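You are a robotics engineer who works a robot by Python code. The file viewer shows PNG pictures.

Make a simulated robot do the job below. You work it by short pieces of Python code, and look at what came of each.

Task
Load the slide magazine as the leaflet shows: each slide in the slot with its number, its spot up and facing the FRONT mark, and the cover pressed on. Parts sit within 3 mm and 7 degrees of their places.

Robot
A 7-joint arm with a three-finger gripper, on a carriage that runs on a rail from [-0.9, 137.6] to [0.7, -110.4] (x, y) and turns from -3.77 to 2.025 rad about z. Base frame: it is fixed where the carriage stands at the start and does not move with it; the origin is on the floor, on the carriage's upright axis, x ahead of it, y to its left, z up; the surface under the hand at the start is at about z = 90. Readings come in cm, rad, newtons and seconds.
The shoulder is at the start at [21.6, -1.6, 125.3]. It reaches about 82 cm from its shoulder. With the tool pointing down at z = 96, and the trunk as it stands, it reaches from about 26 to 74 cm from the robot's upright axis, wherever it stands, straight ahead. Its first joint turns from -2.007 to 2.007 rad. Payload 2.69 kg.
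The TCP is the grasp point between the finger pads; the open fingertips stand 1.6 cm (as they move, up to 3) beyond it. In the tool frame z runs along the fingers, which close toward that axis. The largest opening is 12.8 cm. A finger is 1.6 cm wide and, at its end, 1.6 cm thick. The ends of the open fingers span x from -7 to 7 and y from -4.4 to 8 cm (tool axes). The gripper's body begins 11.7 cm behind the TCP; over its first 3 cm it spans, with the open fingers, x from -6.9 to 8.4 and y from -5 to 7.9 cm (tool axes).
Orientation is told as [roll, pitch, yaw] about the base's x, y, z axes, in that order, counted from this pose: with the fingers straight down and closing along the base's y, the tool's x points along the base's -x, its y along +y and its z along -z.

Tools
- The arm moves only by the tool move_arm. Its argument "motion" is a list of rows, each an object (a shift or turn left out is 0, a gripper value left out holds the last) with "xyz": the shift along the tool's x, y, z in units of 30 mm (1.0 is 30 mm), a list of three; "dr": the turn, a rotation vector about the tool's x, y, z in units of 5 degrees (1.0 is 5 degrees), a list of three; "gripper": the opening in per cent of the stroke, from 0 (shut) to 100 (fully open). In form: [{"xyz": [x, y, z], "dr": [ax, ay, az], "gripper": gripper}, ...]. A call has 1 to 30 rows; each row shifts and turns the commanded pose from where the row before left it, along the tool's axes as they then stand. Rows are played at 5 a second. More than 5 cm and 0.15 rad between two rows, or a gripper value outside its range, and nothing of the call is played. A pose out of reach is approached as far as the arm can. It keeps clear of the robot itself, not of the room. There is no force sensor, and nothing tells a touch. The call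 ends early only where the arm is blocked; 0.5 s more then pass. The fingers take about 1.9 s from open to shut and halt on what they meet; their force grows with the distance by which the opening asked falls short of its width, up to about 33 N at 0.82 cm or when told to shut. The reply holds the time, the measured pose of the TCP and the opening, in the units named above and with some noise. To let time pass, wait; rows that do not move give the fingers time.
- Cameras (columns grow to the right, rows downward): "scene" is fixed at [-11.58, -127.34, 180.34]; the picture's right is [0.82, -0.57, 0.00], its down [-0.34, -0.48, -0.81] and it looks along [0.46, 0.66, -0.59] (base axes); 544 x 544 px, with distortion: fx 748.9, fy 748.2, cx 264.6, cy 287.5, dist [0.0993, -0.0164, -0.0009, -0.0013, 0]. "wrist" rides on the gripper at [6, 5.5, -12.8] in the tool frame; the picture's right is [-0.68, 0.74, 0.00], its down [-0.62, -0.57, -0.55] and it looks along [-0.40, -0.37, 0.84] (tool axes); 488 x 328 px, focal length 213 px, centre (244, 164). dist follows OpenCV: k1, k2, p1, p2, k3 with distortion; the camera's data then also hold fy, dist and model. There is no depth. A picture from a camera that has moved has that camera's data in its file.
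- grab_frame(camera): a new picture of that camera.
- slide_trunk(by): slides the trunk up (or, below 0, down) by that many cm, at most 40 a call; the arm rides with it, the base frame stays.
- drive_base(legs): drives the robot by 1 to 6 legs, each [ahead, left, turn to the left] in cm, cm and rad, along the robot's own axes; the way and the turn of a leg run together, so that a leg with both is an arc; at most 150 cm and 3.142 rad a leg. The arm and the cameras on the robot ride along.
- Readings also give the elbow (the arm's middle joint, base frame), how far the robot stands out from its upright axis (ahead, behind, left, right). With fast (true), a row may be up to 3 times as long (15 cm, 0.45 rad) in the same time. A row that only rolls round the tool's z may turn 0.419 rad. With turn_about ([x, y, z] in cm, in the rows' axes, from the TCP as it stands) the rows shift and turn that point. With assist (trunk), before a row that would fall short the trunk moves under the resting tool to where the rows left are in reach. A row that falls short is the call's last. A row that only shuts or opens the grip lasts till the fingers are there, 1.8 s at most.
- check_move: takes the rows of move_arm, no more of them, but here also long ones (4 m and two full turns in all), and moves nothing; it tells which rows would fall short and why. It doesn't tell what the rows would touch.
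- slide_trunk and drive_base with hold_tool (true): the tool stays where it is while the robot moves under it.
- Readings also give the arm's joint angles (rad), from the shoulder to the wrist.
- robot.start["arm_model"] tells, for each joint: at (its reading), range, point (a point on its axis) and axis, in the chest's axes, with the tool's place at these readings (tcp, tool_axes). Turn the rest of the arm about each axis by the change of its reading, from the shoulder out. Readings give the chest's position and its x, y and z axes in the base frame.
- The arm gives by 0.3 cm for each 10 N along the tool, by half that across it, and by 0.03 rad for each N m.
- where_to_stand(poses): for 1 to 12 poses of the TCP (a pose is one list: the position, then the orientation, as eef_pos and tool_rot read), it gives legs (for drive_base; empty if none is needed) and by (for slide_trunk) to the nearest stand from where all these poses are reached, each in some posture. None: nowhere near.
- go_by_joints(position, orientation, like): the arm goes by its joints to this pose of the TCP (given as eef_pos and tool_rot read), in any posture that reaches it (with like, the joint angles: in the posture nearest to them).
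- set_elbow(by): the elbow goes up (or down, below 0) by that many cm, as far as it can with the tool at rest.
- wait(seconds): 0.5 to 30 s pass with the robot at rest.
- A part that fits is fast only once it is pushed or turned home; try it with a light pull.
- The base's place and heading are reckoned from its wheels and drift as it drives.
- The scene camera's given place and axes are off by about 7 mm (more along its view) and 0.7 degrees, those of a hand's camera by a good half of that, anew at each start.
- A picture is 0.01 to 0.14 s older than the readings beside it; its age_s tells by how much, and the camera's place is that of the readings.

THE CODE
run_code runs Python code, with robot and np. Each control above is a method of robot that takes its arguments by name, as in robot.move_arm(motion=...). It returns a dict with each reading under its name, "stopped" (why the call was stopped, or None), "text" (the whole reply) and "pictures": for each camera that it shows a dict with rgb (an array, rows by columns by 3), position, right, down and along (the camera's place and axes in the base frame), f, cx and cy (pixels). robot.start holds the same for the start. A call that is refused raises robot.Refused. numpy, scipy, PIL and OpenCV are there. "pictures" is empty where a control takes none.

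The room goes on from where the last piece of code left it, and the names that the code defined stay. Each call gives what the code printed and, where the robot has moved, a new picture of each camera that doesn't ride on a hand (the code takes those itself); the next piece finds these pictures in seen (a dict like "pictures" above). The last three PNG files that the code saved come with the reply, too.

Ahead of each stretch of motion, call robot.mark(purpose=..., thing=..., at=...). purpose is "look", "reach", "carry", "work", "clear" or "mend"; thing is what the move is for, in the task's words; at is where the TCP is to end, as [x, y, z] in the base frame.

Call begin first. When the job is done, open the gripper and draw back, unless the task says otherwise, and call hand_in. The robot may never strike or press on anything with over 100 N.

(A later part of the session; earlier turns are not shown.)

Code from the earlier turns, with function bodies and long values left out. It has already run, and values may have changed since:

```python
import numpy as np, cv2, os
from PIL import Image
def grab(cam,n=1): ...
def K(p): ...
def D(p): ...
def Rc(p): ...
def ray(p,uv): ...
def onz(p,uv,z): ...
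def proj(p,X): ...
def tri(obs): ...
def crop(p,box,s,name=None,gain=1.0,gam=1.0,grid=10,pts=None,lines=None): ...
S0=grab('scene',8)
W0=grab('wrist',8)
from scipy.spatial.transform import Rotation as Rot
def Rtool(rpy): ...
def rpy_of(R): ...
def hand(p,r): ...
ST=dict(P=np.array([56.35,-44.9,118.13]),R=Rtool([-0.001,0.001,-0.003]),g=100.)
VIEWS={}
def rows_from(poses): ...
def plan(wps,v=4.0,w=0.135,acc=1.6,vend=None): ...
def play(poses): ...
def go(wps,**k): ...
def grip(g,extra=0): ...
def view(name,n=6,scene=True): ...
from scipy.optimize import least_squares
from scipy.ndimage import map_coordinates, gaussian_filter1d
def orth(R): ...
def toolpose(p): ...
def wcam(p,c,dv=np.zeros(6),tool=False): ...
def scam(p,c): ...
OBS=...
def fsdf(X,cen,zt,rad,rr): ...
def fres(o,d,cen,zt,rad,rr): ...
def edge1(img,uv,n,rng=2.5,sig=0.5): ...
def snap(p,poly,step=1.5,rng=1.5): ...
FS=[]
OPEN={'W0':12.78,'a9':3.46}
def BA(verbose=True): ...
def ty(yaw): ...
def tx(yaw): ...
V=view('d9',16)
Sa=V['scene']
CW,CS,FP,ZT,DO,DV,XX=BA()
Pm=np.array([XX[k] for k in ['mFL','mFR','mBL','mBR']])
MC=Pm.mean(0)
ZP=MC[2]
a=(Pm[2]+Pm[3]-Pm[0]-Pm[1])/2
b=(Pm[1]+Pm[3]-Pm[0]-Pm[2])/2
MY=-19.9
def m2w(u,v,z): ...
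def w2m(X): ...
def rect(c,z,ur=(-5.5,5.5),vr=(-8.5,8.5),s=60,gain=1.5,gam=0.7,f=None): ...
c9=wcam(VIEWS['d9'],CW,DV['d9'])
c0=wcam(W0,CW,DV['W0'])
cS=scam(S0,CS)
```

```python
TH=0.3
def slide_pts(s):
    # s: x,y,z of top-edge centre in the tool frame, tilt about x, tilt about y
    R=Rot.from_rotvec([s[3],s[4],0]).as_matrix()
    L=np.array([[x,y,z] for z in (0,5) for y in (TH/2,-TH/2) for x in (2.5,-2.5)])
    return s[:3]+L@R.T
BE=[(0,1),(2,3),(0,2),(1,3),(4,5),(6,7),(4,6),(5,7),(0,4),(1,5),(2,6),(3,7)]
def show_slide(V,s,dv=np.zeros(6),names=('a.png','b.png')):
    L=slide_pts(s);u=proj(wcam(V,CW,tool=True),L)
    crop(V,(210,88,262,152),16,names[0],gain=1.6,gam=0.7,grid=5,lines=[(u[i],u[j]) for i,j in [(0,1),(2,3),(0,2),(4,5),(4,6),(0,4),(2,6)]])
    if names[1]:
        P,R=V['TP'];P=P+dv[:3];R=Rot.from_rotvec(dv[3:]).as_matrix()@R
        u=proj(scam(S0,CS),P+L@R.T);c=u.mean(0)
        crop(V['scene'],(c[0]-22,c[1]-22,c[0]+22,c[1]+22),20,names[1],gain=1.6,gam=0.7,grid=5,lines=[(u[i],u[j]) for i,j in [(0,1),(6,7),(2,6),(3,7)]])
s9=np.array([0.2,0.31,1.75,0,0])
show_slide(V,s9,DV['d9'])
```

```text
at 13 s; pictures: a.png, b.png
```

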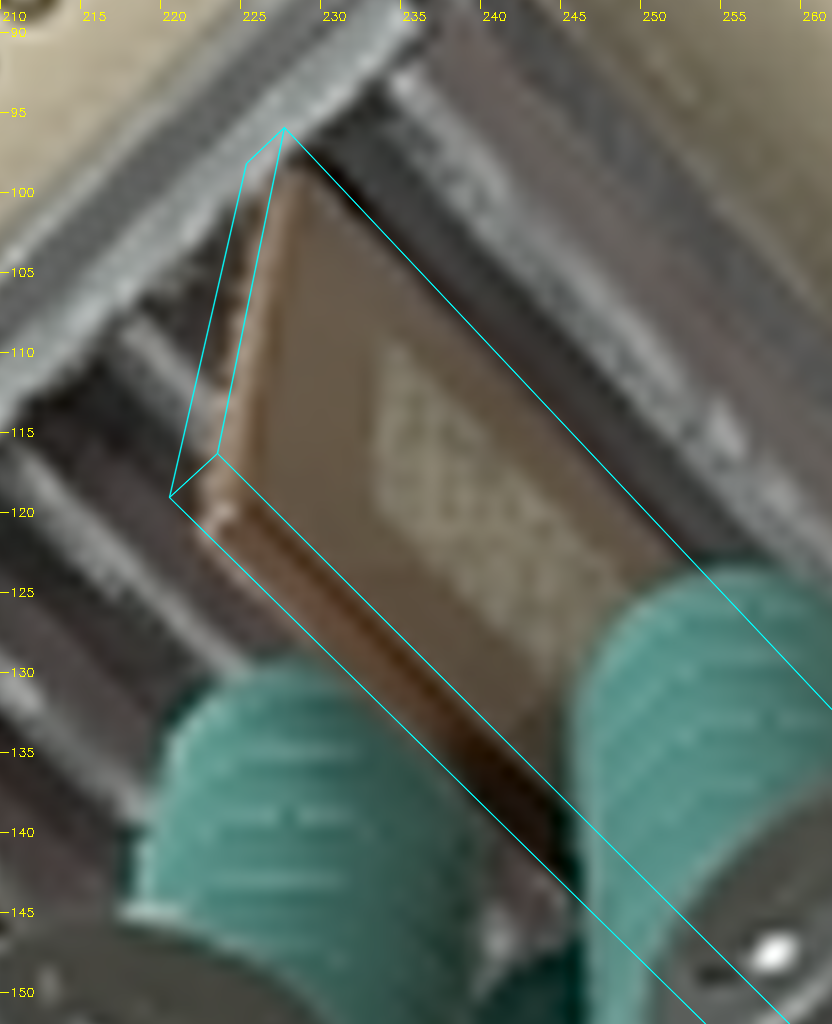

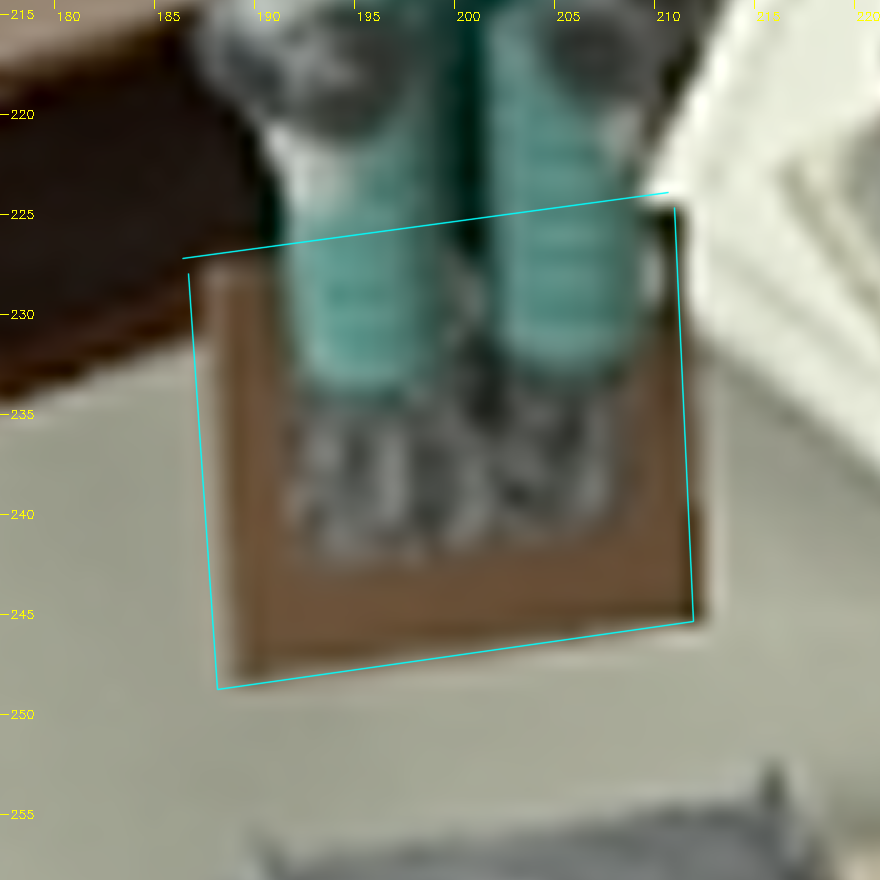

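```python
ZP=91.11
def hp(c,ur=(-5.8,-3.35),vr=(-8.6,8.6),s=30):
    U,Vv=np.meshgrid(np.arange(ur[0],ur[1],1/s),np.arange(vr[1],vr[0],-1/s))
    uv=proj(c,m2w(U,Vv,np.full(U.shape,ZP)).reshape(-1,3)).reshape(U.shape+(2,)).astype(np.float32)
    g=np.log(cv2.remap(c['rgb'][...,0].astype(np.float32),uv[...,0],uv[...,1],cv2.INTER_CUBIC).clip(5,None))
    return cv2.GaussianBlur(g,(0,0),1.5)-cv2.GaussianBlur(g,(0,0),7)
REF=hp(c9)
def locate(V,show=False):
    """pose correction of this view that brings the plate's digits onto the reference"""
    def f(x):
        c=wcam(V,CW,np.r_[x[0],x[1],x[2],0,0,x[3]]);h=hp(c)
        a=(h*REF).sum()/(h*h).sum()
        return np.r_[(a*h-REF)[::2,::2].ravel(),x[2]*3.,x[3]*60]
    best=min(([dx,dy,0,0] for dx in np.arange(-.3,.31,.1) for dy in np.arange(-.3,.31,.1)),key=lambda x:(f(np.array(x))**2).sum())
    x=np.array(best,float);st=np.array([.02,.02,.03,.002])
    for _ in range(6):
        r0=f(x);J=np.array([(f(x+st*e)-f(x-st*e))/(2*st@e) for e in np.eye(4)]).T
        x=x-np.linalg.lstsq(J,r0,rcond=None)[0]
    q=1-(f(x)**2).sum()/(REF[::2,::2]**2).sum()
    return np.r_[x[:3],0,0,x[3]],q
def fit_slide(V,s0,pri=(0.3,0.04,0.12,0.03,0.01)):
    c=wcam(V,CW,tool=True);s=s0.copy()
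    E=[((4,5),(0.06,0.62)),((2,6),(0.12,0.88)),((2,3),(0.03,0.12))]
    for it in range(5):
        u=proj(c,slide_pts(s));M=[]
        for (i,j),(a,b) in E:
            d=u[j]-u[i];d/=np.linalg.norm(d);n=np.array([-d[1],d[0]])
            for t in np.linspace(a,b,max(4,int((b-a)*25))):
                q,g,_=edge1(np.sqrt(V['rgb']),u[i]+t*(u[j]-u[i]),n,1.6 if it<2 else 1.0);M.append((i,j,q,g))
        def f(s):
            u=proj(c,slide_pts(s));o=[]
            for i,j,q,g in M:
                d=u[j]-u[i];d/=np.linalg.norm(d);o.append((q-u[i])@np.array([-d[1],d[0]])/0.5)
            return np.r_[o,(s-s0)/np.array(pri)]
        s=least_squares(f,s,loss='soft_l1').x
    return s
def where(V,s,dv):
    P,R=V['TP'];P=P+dv[:3];R=Rot.from_rotvec(dv[3:]).as_matrix()@R
    L=w2m(P+slide_pts(s)@R.T);b=L[4:].mean(0);t=L[:4].mean(0);d=L[5]-L[4]
    return b,t,np.degrees(np.arctan2(d[1],d[0]))
V0=-0.04
def slotv(k): return V0+1.2*(k-5)
s9=fit_slide(V,np.array([0.03,0.3,1.78,0,0]));print(s9)
dv,q=locate(V);print(dv,q,DV['d9'])
b,t,a=where(V,s9,dv);print(b,t,a)
d=-b[0]*-tx(MY)+(slotv(9)-b[1])*ty(MY);print('shift',d)
yaw=np.degrees(rpy_of(ST['R'])[2])-a
T=ST['P']+d
RND=1.0
r=go([([T[0],T[1],102.2],yaw,0,1.0),([T[0],T[1],101.3],yaw,0,1.0)])
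V=view('e9',10);V['TP']=toolpose(V)
s9=fit_slide(V,s9);dv,q=locate(V);print(s9,dv,q,where(V,s9,dv),slotv(9))
show_slide(V,s9,dv)
```

```text
[ 0.031  0.268  1.685 -0.    -0.   ]
[-0.051  0.037  0.089  0.     0.    -0.   ] 0.9995672299207126 [-0.043  0.051  0.07  -0.002  0.001 -0.   ]
[-0.448  5.051 96.419] [ -0.451   5.039 101.419] -0.37374554226405954
shift [ 0.322 -0.426 -0.   ]
3 rows t 13.8 cmd [ 54.385 -14.353 101.3  ] [  0.     0.   -19.63] | err [-0.015 -0.097  0.05 ] [ 0.29  0.06 -0.26] open 0.91 stopped None
[ 0.033  0.268  1.686  0.001 -0.001] [-0.066  0.018  0.017  0.     0.     0.001] 0.9432702550808826 (array([ 0.104,  4.642, 94.665]), array([ 0.103,  4.632, 99.665]), np.float64(0.08270390160403794)) 4.76
at 14 s; pictures: scene, a.png, b.png
```

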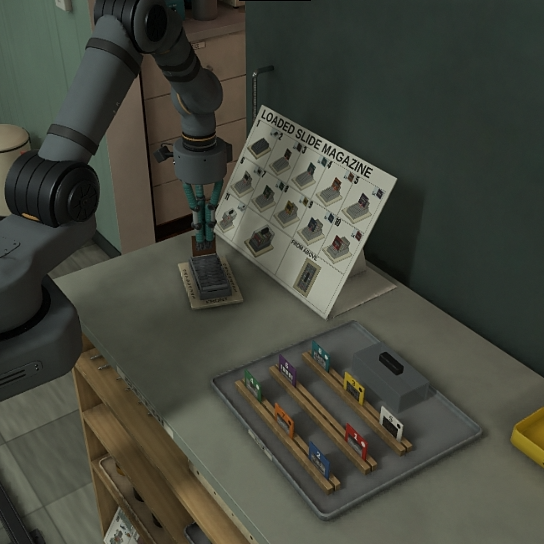

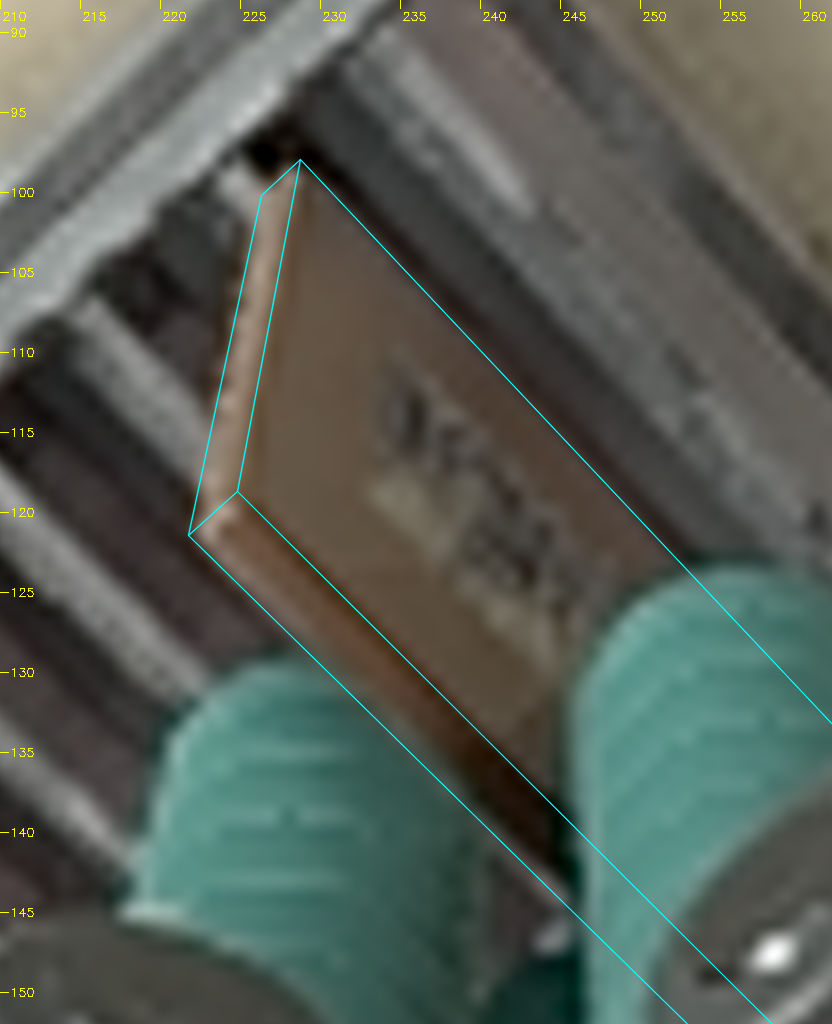

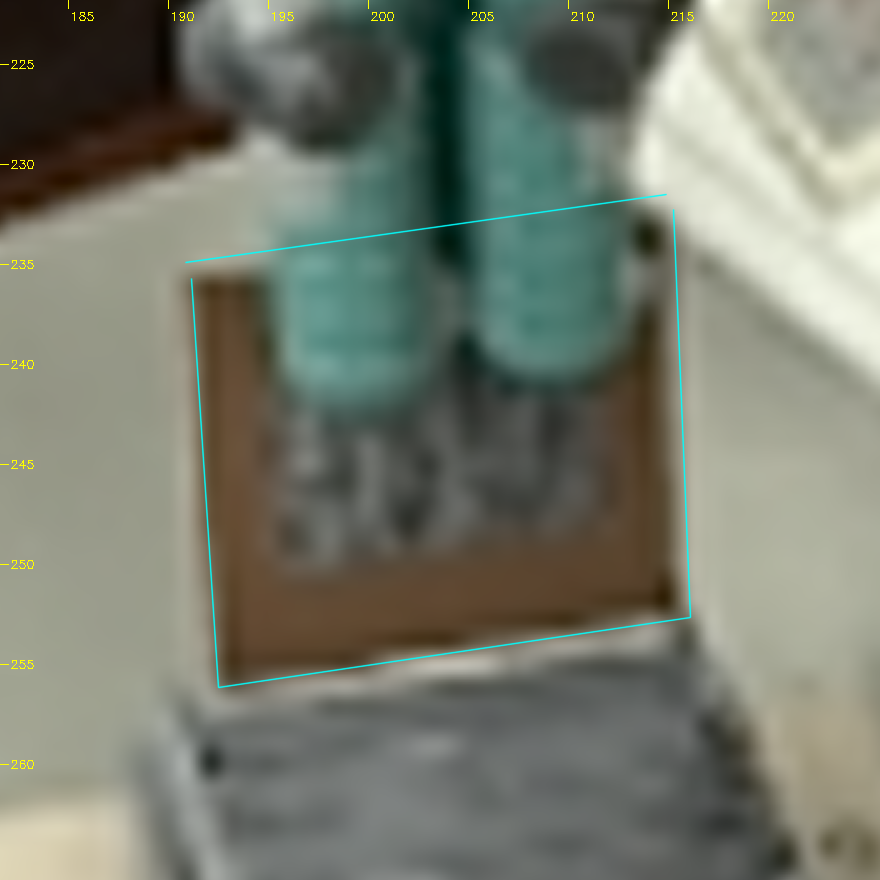

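```python
b,t,a=where(V,s9,dv)
d=-b[0]*0.8*-tx(MY)+(slotv(9)-b[1])*ty(MY);T=ST['P']+d
RND=0.4
r=go([([T[0],T[1],100.7],yaw,0,0.7),([T[0],T[1],98.3],yaw,0,0.7)])
V=view('f9',10);V['TP']=toolpose(V)
dv,q=locate(V);print(dv,q,where(V,s9,dv),slotv(9))
show_slide(V,s9,dv)
crop(V,(130,50,310,200),7,'c.png',gain=2)
```

```text
5 rows t 15.1 cmd [ 54.347 -14.213  98.3  ] [  0.     0.   -19.63] | err [ 0.083 -0.047 -0.05 ] [ 0.29  0.06 -0.26] open 0.91 stopped None
[-0.069  0.061  0.16   0.     0.     0.001] 0.9449442909470938 (array([ 0.019,  4.816, 91.733]), array([ 0.018,  4.803, 96.733]), np.float64(0.17067117492891606)) 4.76
at 15 s; pictures: scene, a.png, b.png, c.png
```

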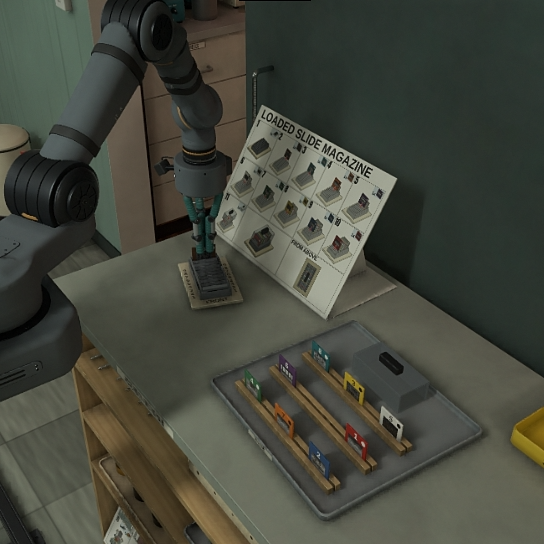

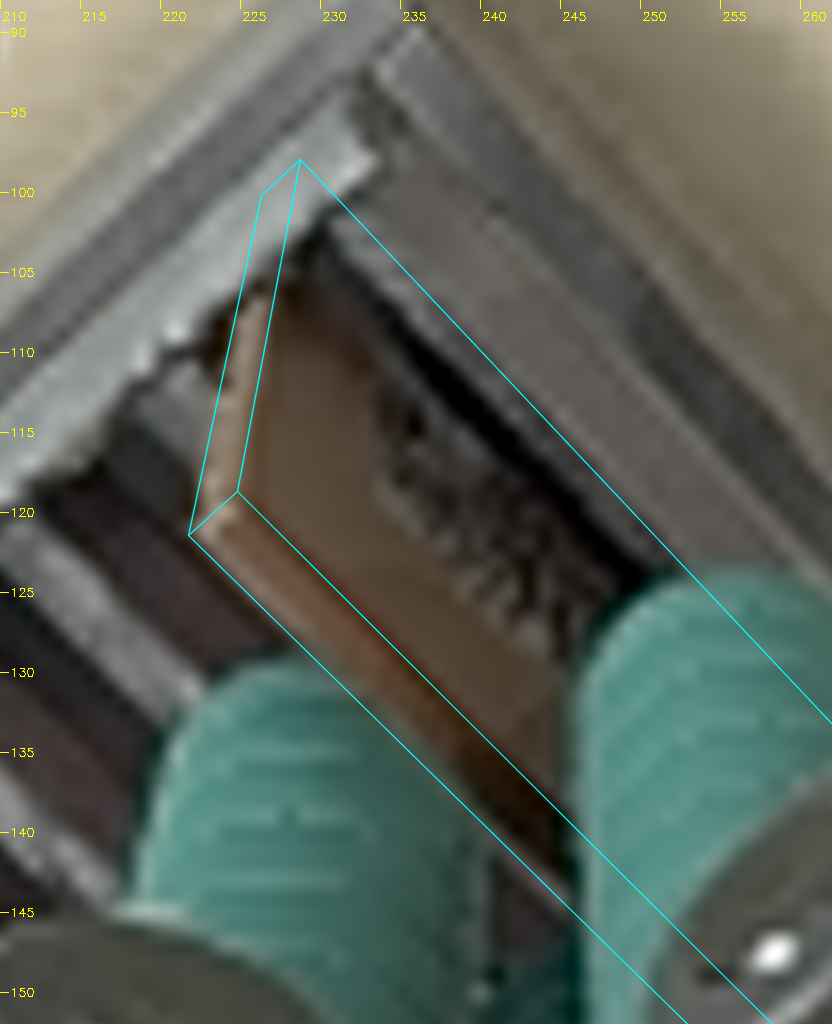

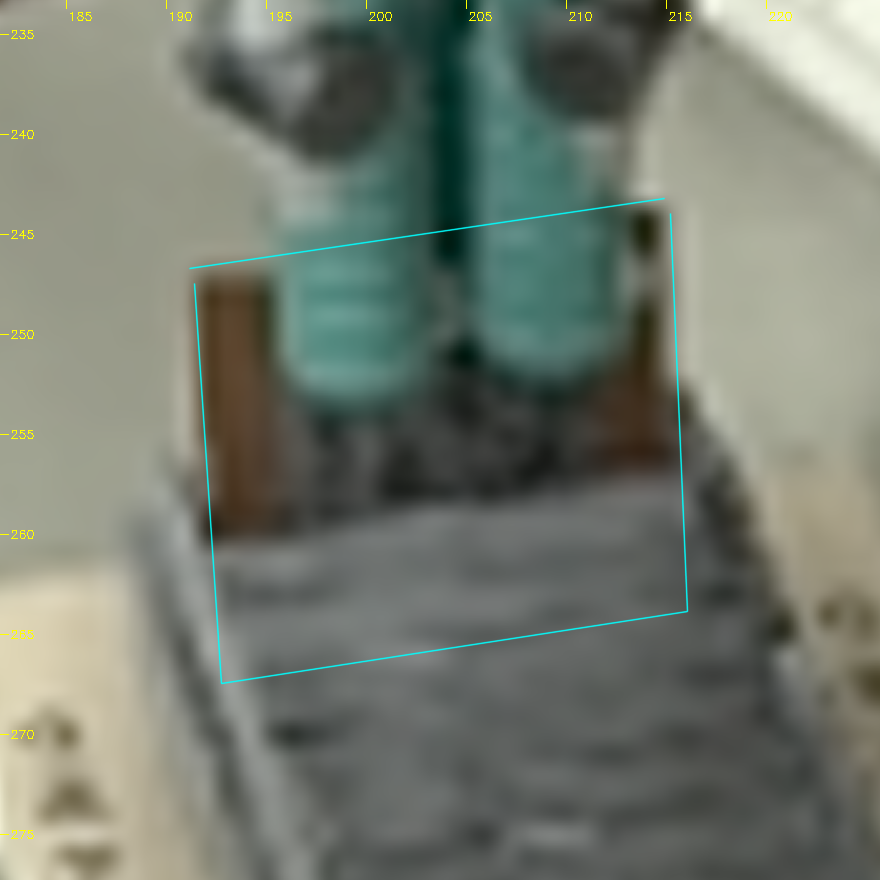

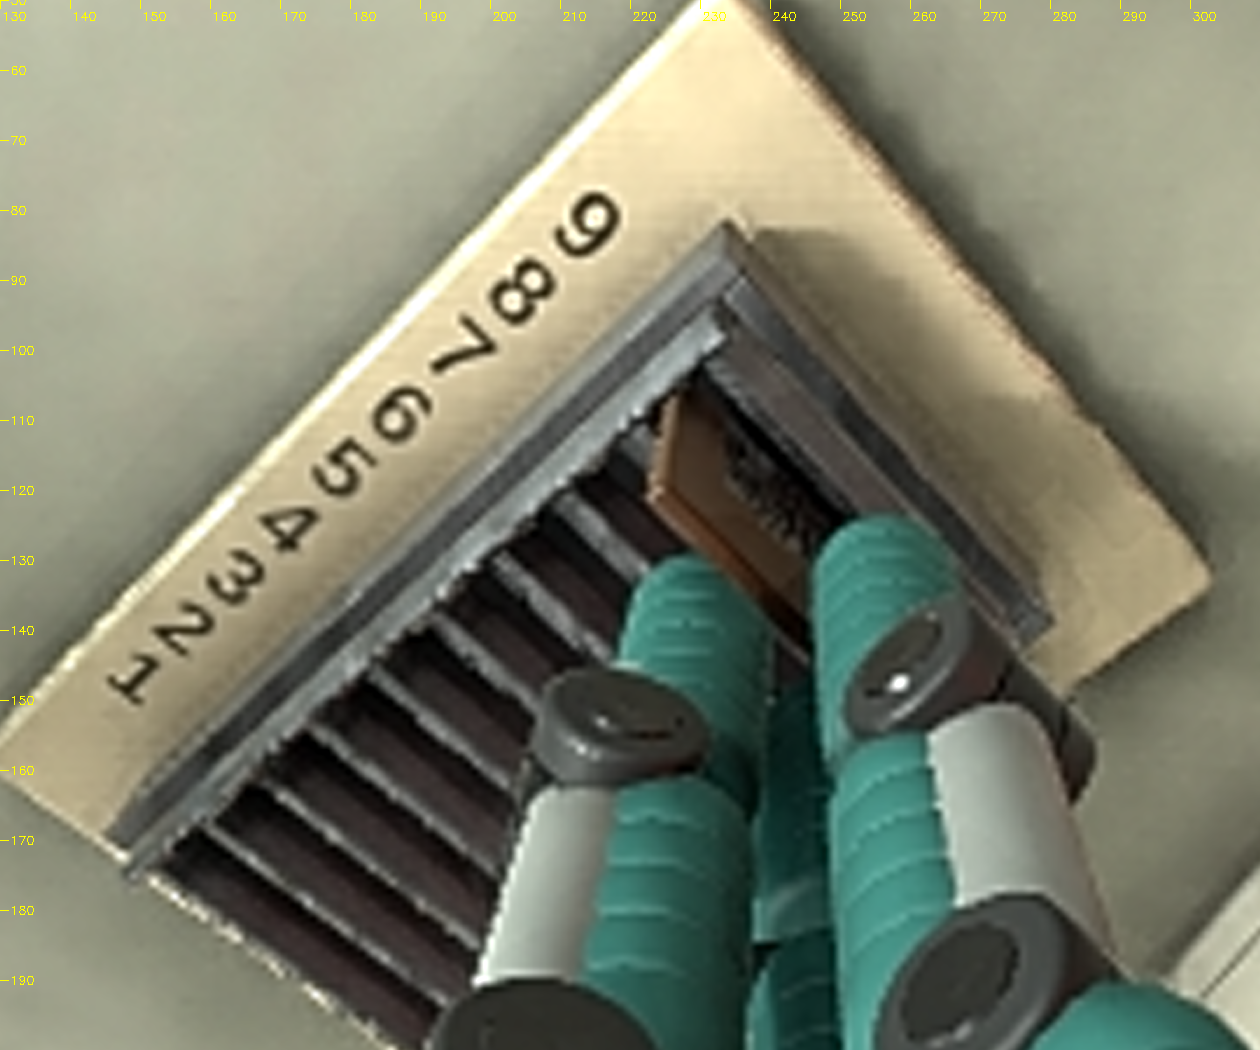

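```python
T=ST['P']-0.04*ty(MY)
r=go([([T[0],T[1],97.8],yaw,0,0.4)])
V=view('g9',10);V['TP']=toolpose(V)
dv,q=locate(V);print(dv,q,where(V,s9,dv),slotv(9))
show_slide(V,s9,dv)
```

```text
2 rows t 15.7 cmd [ 54.334 -14.251  97.8  ] [  0.     0.   -19.63] | err [ 0.006 -0.049  0.45 ] [ 0.4  -0.06 -0.26] open 0.91 stopped None
[-0.056  0.018  0.027  0.     0.     0.001] 0.9412576461977228 (array([ 0.023,  4.793, 91.524]), array([ 0.019,  4.765, 96.524]), np.float64(0.14133509099364955)) 4.76
at 16 s; pictures: scene, a.png, b.png
```

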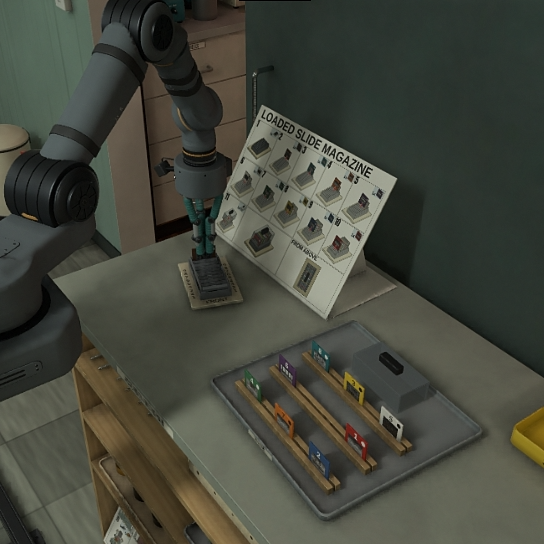

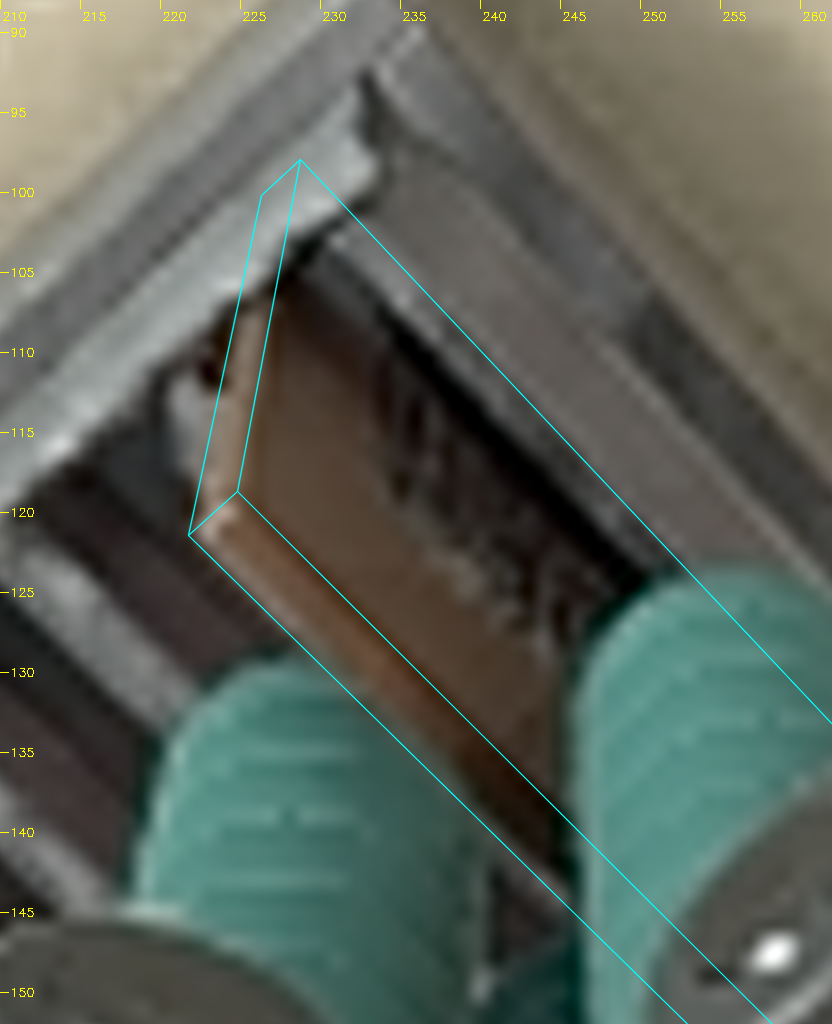

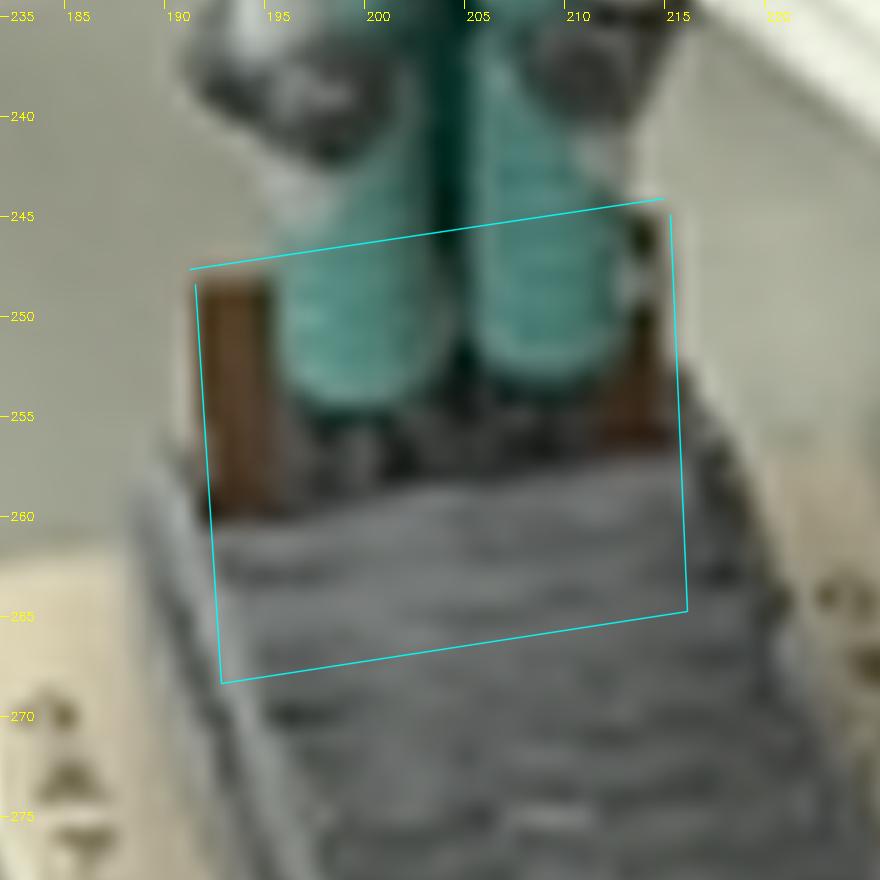

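```python
SL={8:(54.49,-52.46),3:(53.93,-61.91),5:(53.33,-71.38),6:(47.54,-52.05),1:(46.39,-70.98),4:(40.55,-51.67),7:(39.99,-61.1),2:(39.45,-70.58)}
RY=-93.4;ZG=97.36
robot.mark(purpose='clear',thing='slide 9',at=[ST['P'][0],ST['P'][1],102.5])
grip(16)
V=view('h9',8);V['TP']=toolpose(V)
crop(V,(170,70,310,190),8,'c.png',gain=1.6,gam=0.8)
def reach(k,off=(0,0),yaw=None,zc=103):
    yaw=RY if yaw is None else yaw
    c=np.r_[SL[k],0]-0.29*ty(yaw)+np.r_[off,0]
    robot.mark(purpose='reach',thing=f'slide {k}',at=[c[0],c[1],ZG])
    P=ST['P'];y0=np.degrees(rpy_of(ST['R'])[2]);g0=ST['g']
    global RND;RND=2.5
    pl=plan([([P[0],P[1],zc+1],y0,g0,2.5),([c[0],c[1],zc+1],yaw,26),([c[0],c[1],99.6],yaw,26,3),([c[0],c[1],ZG],yaw,26,1.2)])
    ch=robot.check_move(motion=rows_from(pl))['text']
    assert 'every row' in ch,ch
    play(pl);return look_pick(k)
def look_pick(k):
    V=view(f'b{k}',8);V['TP']=toolpose(V);P,R=V['TP']
    s0=np.r_[R.T@(np.r_[SL[k],95.72]-P),0,0];s=fit_stand(V,s0)
    print('TP err',P-ST['P'],np.degrees(rpy_of(R)),'expected',s0,'seen',s)
    u=proj(wcam(V,CW,tool=True),slide_pts(s))
    crop(V,(200,85,290,180),11,'a.png',gain=1.6,gam=0.7,grid=5,lines=[(u[i],u[j]) for i,j in [(0,1),(2,3),(0,2),(0,4),(2,6)]])
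    return V,s
def fit_stand(V,s0):
    c=wcam(V,CW,tool=True);img=np.sqrt(V['rgb'])
    E=[((2,3),(0.05,0.7),1.),((0,1),(0.05,0.7),0.5),((2,6),(0.05,0.5),1.),((0,4),(0.05,0.5),0.3)]
    G=np.sqrt(sum(cv2.Sobel(cv2.GaussianBlur(img[...,k],(0,0),0.5),cv2.CV_64F,*d)**2 for k in range(3) for d in [(1,0),(0,1)]))
    best=None
    for dx in np.arange(-.4,.41,.02):
        for dy in np.arange(-.3,.31,.02):
            s=s0+np.r_[dx,dy,0,0,0];u=proj(c,slide_pts(s));sc_=0
            for (i,j),(a,b),w in E:
                q=u[i]+np.linspace(a,b,20)[:,None]*(u[j]-u[i]);sc_+=w*map_coordinates(G,[q[:,1],q[:,0]],order=1).mean()
            sc_*=np.exp(-0.5*(dx*dx+dy*dy)/0.5**2)
            if best is None or sc_>best[0]: best=(sc_,s)
    return best[1]
Vb=VIEWS['b9'];print('check on 9',fit_stand(Vb,np.r_[Vb['TP'][1].T@(np.array([46.95,-61.52,95.72])-Vb['TP'][0]),0,0]))
V,s=reach(8,off=(0.0,0.1))
crop(V['scene'],(170,225,255,320),10,'b.png',gain=1.8)
```

```text
1 rows t 16.4 cmd [ 54.334 -14.251  97.8  ] [  0.     0.   -19.63] | err [ 0.056 -0.129  0.12 ] [ 0.4  -0.06 -0.26] open 2.03 stopped None
check on 9 [0.127 0.568 1.765 0.    0.   ]
18 rows t 20.6 cmd [ 54.201 -52.343  97.36 ] [  0.    0.  -93.4] | err [-0.011  0.033 -0.07 ] [ 0.06  0.06 -0.16] open 3.25 stopped None
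TP err [-0.035 -0.045 -0.066] [  0.04    0.073 -93.582] expected [-0.053  0.328  1.574  0.     0.   ] seen [0.007 0.528 1.574 0.    0.   ]
at 21 s; pictures: scene, c.png, a.png, b.png
```

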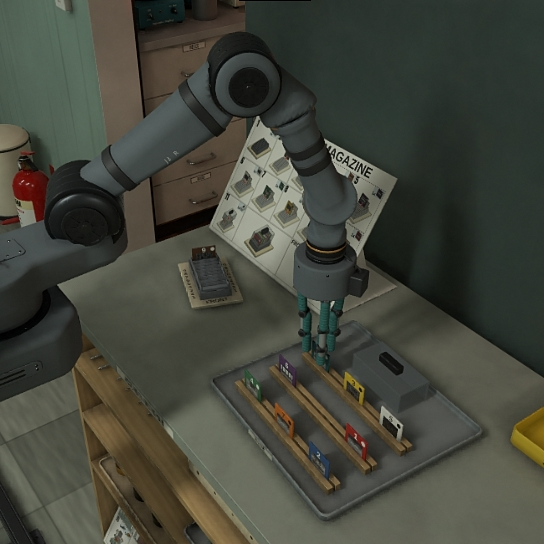

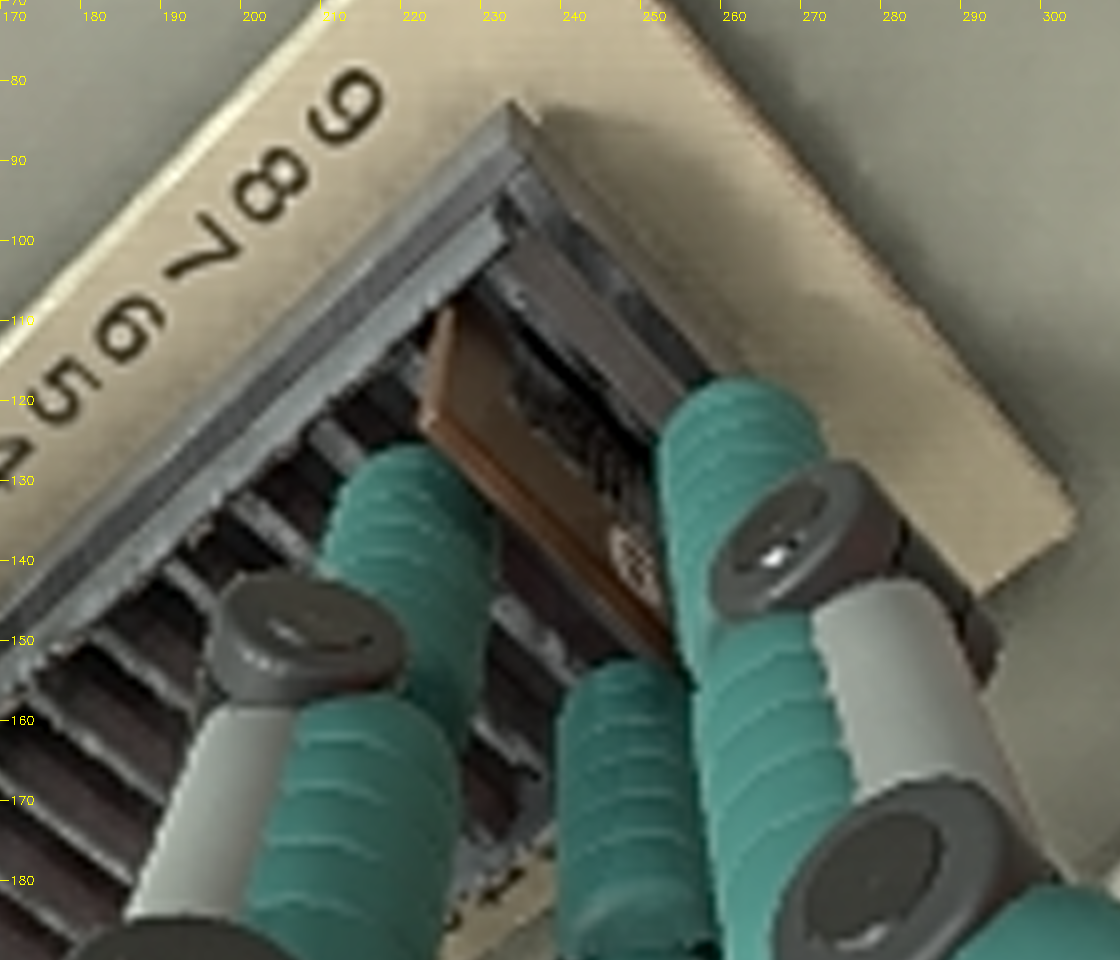

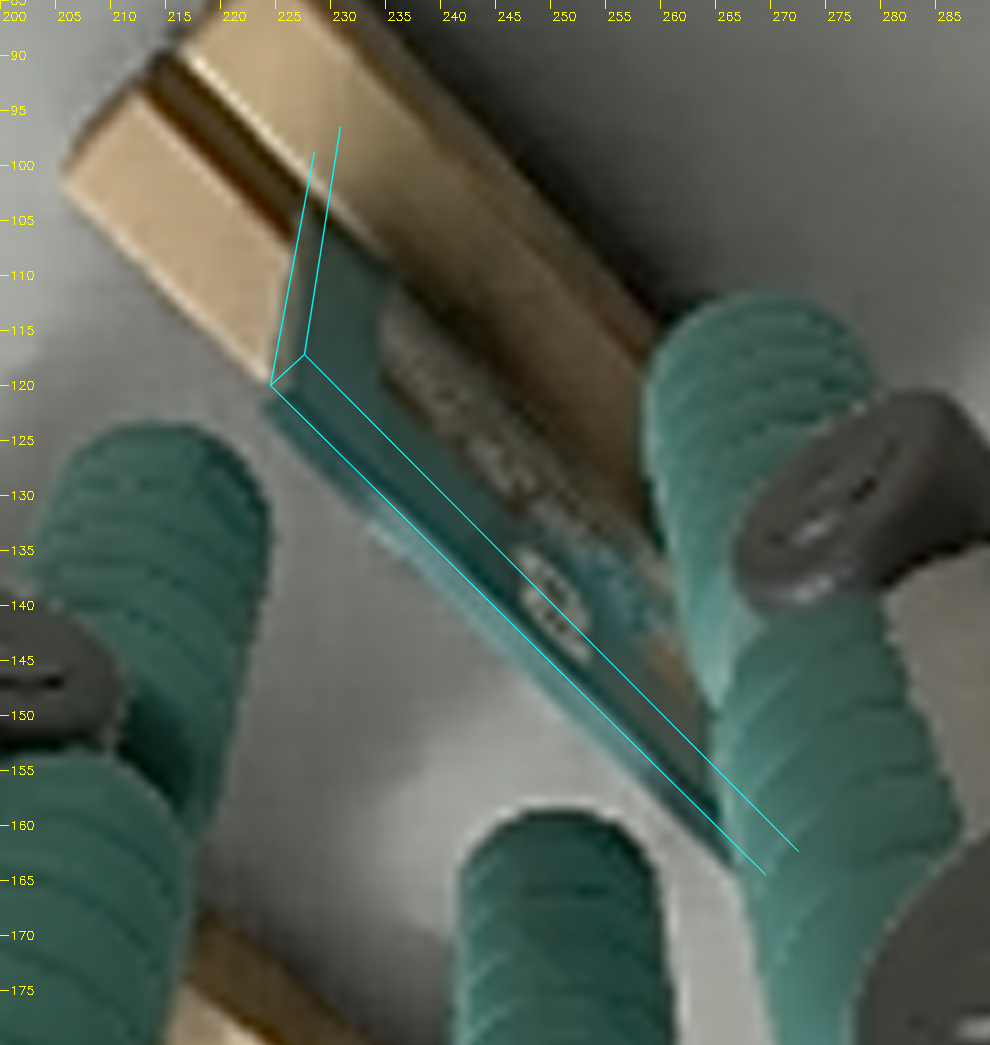

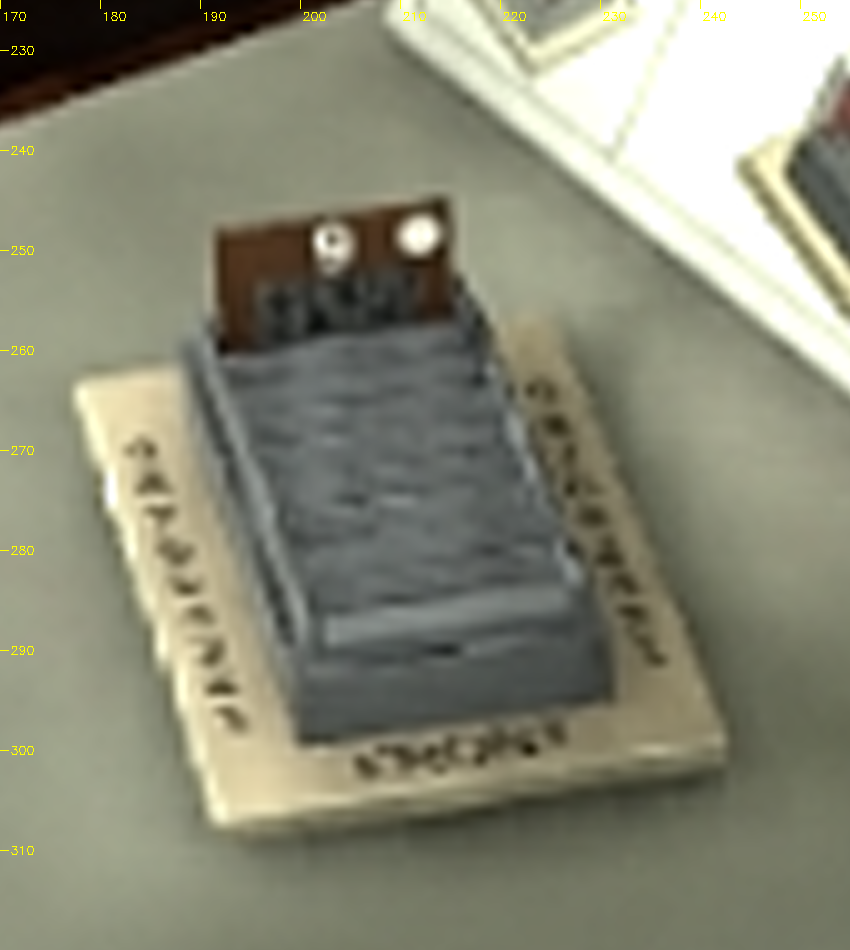

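```python
def fit_stand(V,s0):
    c=wcam(V,CW,tool=True);img=np.sqrt(V['rgb'])
    E=[((2,3),(0.05,0.7),1.),((0,1),(0.05,0.7),1.),((2,6),(0.05,0.5),.7),((0,4),(0.05,0.5),.5)]
    G=np.sqrt(sum(cv2.Sobel(cv2.GaussianBlur(img[...,k],(0,0),0.4),cv2.CV_64F,*d)**2 for k in range(3) for d in [(1,0),(0,1)]))
    best=None
    for dx in np.arange(-.4,.41,.02):
        for dy in np.arange(-.3,.31,.02):
            s=s0+np.r_[dx,dy,0,0,0];u=proj(c,slide_pts(s));sc_=0
            for (i,j),(a,b),w in E:
                q=u[i]+np.linspace(a,b,20)[:,None]*(u[j]-u[i]);sc_+=w*np.log(0.3+map_coordinates(G,[q[:,1],q[:,0]],order=1).mean())
            sc_-=0.5*(dx*dx+dy*dy)/0.25**2
            if best is None or sc_>best[0]: best=(sc_,s)
    return best[1]
print('check on 9',fit_stand(Vb,np.r_[Vb['TP'][1].T@(np.array([46.95,-61.52,95.72])-Vb['TP'][0]),0,0]))
s=fit_stand(V,np.array([-0.053,0.328,1.574,0,0]));print(s)
YM=-19.7;H9=np.array([54.347,-14.213,0])
def carry(k,s,sign=1):
    global RND
    h=H9+(slotv(k)-4.80)*ty(MY)+(s[0]-0.03)*-tx(MY)
    robot.mark(purpose='carry',thing=f'slide {k}',at=[h[0],h[1],99.4])
    P=ST['P'];y0=np.degrees(rpy_of(ST['R'])[2]);RND=2.5
    a=h-1.5*ty(MY)
    pl=plan([([P[0],P[1],100],y0,0,1.6),([P[0],P[1],105.5],y0,0),([a[0],a[1],105.5],YM,0),([h[0],h[1],102.8],YM,0,2.0),([h[0],h[1],101.25],YM,0,1.0)])
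    ch=robot.check_move(motion=rows_from(pl))['text']
    assert 'every row' in ch,ch
    play(pl)
    V=view(f'e{k}',10);V['TP']=toolpose(V)
    s=fit_slide(V,np.r_[s[0],0.27,s[2],0,0]);dv,q=locate(V);b,t,a=where(V,s,dv)
    print('slide in hand',s,'dv',dv,round(q,2),'\nbottom',b,'top',t,'yaw',round(a,2),'target v',slotv(k))
    show_slide(V,s,dv)
    return V,s,dv
r=grip(0)
assert 0.8<r['opening']<1.05
V,s,dv=carry(8,s)
crop(V,(130,40,310,190),7,'c.png',gain=1.8)
```

```text
check on 9 [0.067 0.388 1.765 0.    0.   ]
[-0.093  0.288  1.574  0.     0.   ]
1 rows t 22.0 cmd [ 54.201 -52.343  97.36 ] [  0.    0.  -93.4] | err [ 0.019  0.033 -0.07 ] [ 0.17  0.06 -0.16] open 0.87 stopped None
16 rows t 25.7 cmd [ 53.809 -15.337 101.25 ] [  0.    0.  -19.7] | err [ 0.351 -0.233  0.09 ] [ 0.11  0.11 -0.07] open 0.87 stopped None
slide in hand [-0.099  0.27   1.57   0.008  0.007] dv [-0.127  0.115 -0.001  0.     0.     0.   ] 0.94 
bottom [ 0.157  3.558 94.8  ] top [ 0.201  3.593 99.799] yaw 0.15 target v 3.5599999999999996
at 26 s; pictures: scene, a.png, b.png, c.png
```

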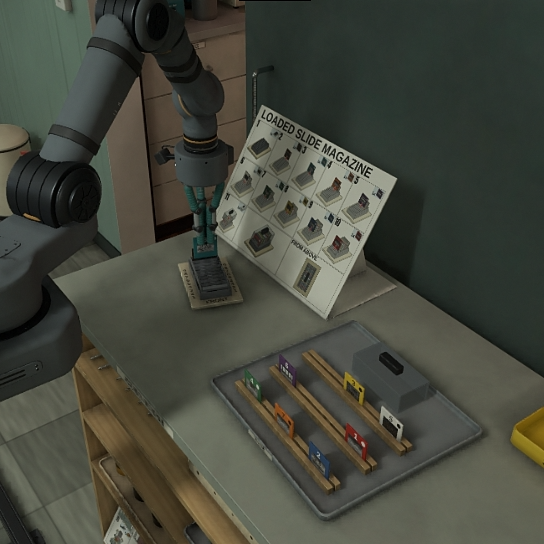

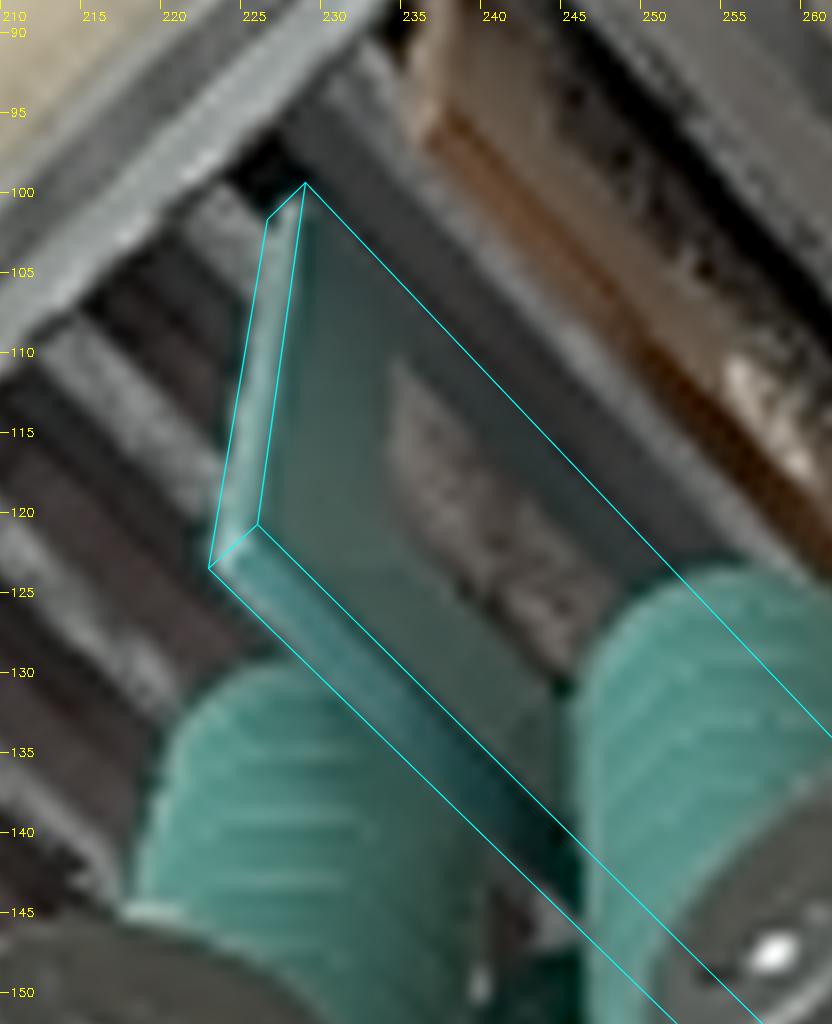

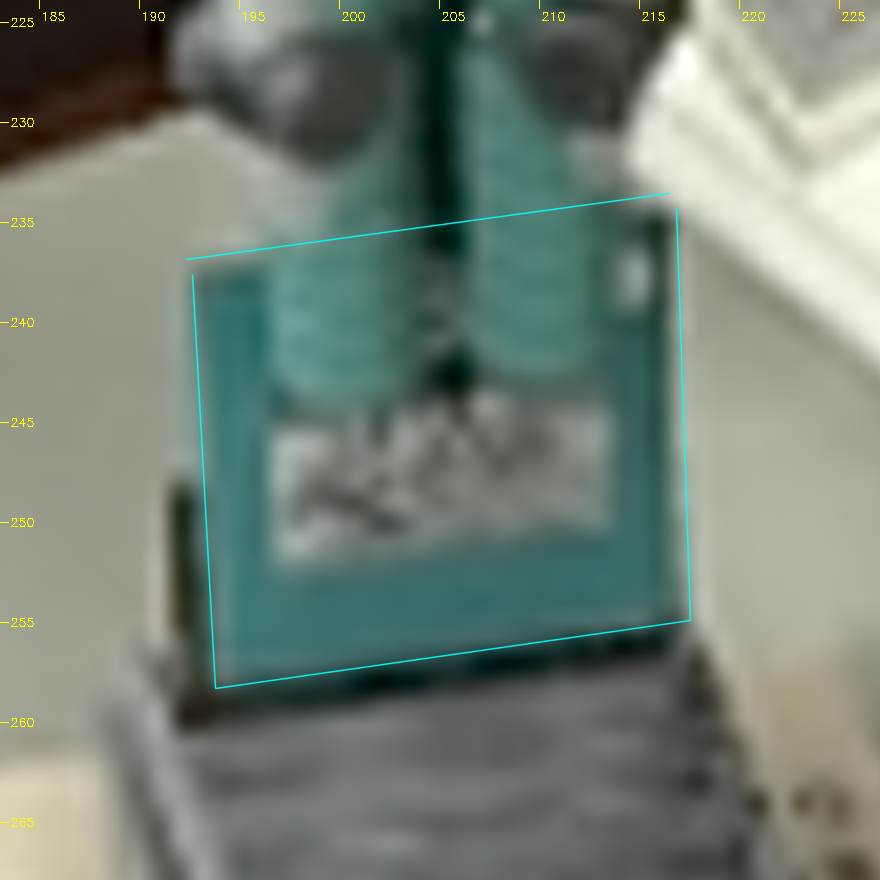

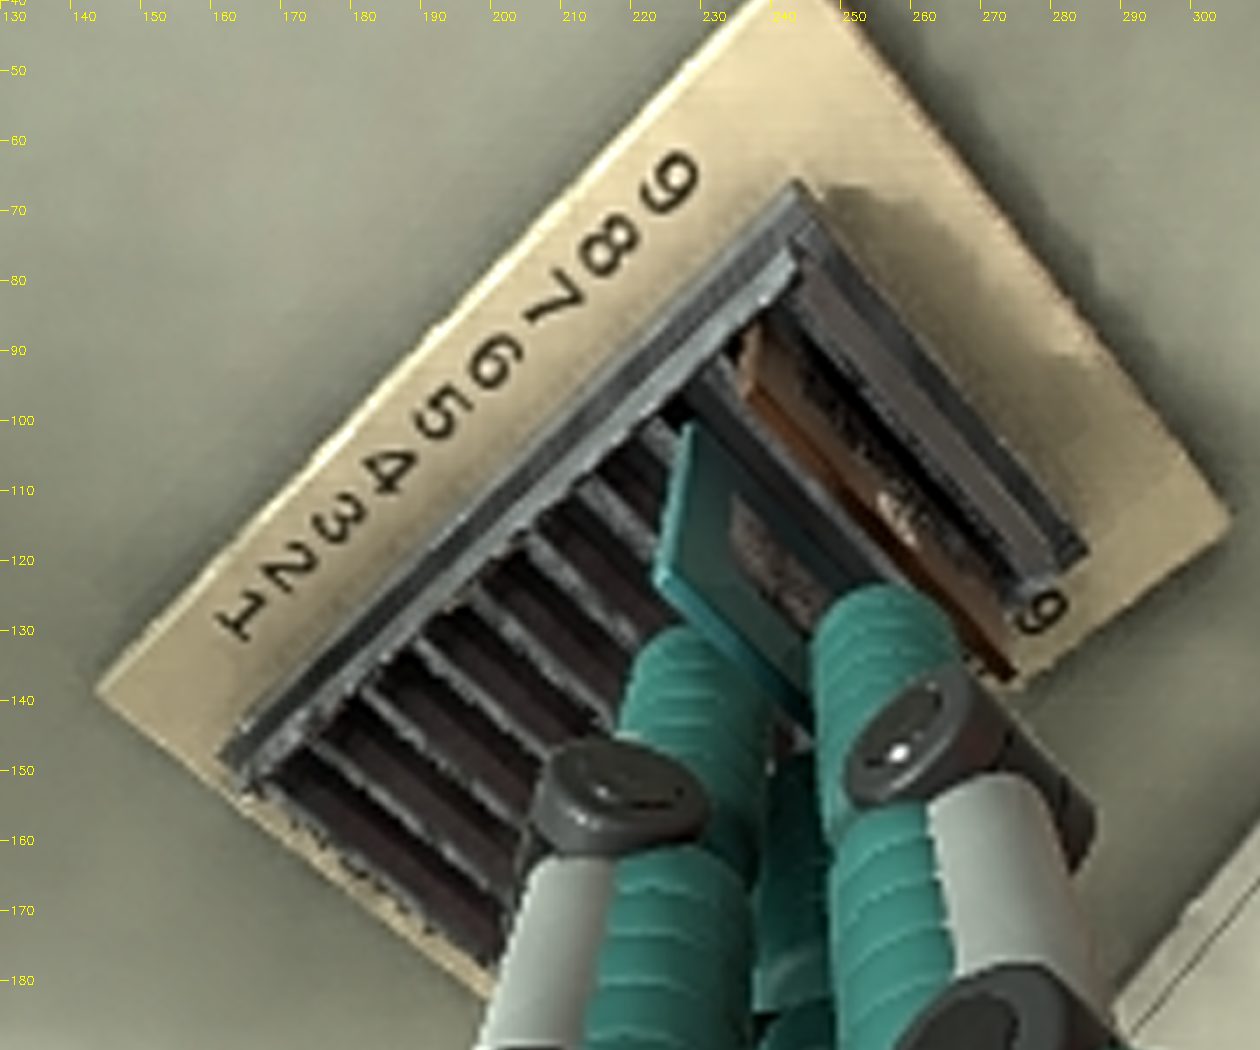

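```python
def insert(k,V,s,dv,ztcp=99.40):
    global RND
    b,t,a=where(V,s,dv);yaw=np.degrees(rpy_of(ST['R'])[2])
    assert abs(b[0])<0.45 and abs(b[1]-slotv(k))<0.35 and abs(a)<1.5
    d=-(0.7*b[0]+0.3*t[0])*-tx(MY)+(slotv(k)-b[1])*ty(MY);T=ST['P']+d
    zerr=V['TP'][0][2]+dv[2]-ST['P'][2]
    RND=0.4
    go([([T[0],T[1],100.75],yaw,0,0.7),([T[0],T[1],ztcp-np.clip(zerr,0,0.15)],yaw,0,0.7)])
    V=view(f'f{k}',6);V['TP']=toolpose(V)
    dv,q=locate(V);b,t,a=where(V,s,dv);print('in slot: bottom',b,'top',t,round(q,2),'tip z',round(V['TP'][0][2]+dv[2]-2.71,2))
    return V,dv,b
V,dv,b=insert(8,V,s,dv)
show_slide(V,s,dv,('a.png',None))
if abs(b[0])<0.2 and abs(b[1]-slotv(8))<0.2:
    robot.mark(purpose='clear',thing='slide 8',at=[ST['P'][0],ST['P'][1],103])
    grip(12)
    V=view('h8',8);V['TP']=toolpose(V)
    crop(V,(170,60,310,180),8,'c.png',gain=1.6,gam=0.8)
    crop(V['scene'],(175,220,245,290),13,'b.png',gain=1.8)
```

```text
4 rows t 26.8 cmd [ 53.65  -15.277  99.28 ] [  0.    0.  -19.7] | err [ 0.19  -0.103  0.04 ] [ 0.23  0.06 -0.18] open 0.87 stopped None
in slot: bottom [ 0.011  3.531 92.889] top [ 0.051  3.559 97.889] 0.94 tip z 96.75
1 rows t 27.4 cmd [ 53.65  -15.277  99.28 ] [  0.    0.  -19.7] | err [ 0.16  -0.063  0.13 ] [ 0.11  0.11 -0.07] open 1.52 stopped None
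at 27 s; pictures: scene, a.png, c.png, b.png
```

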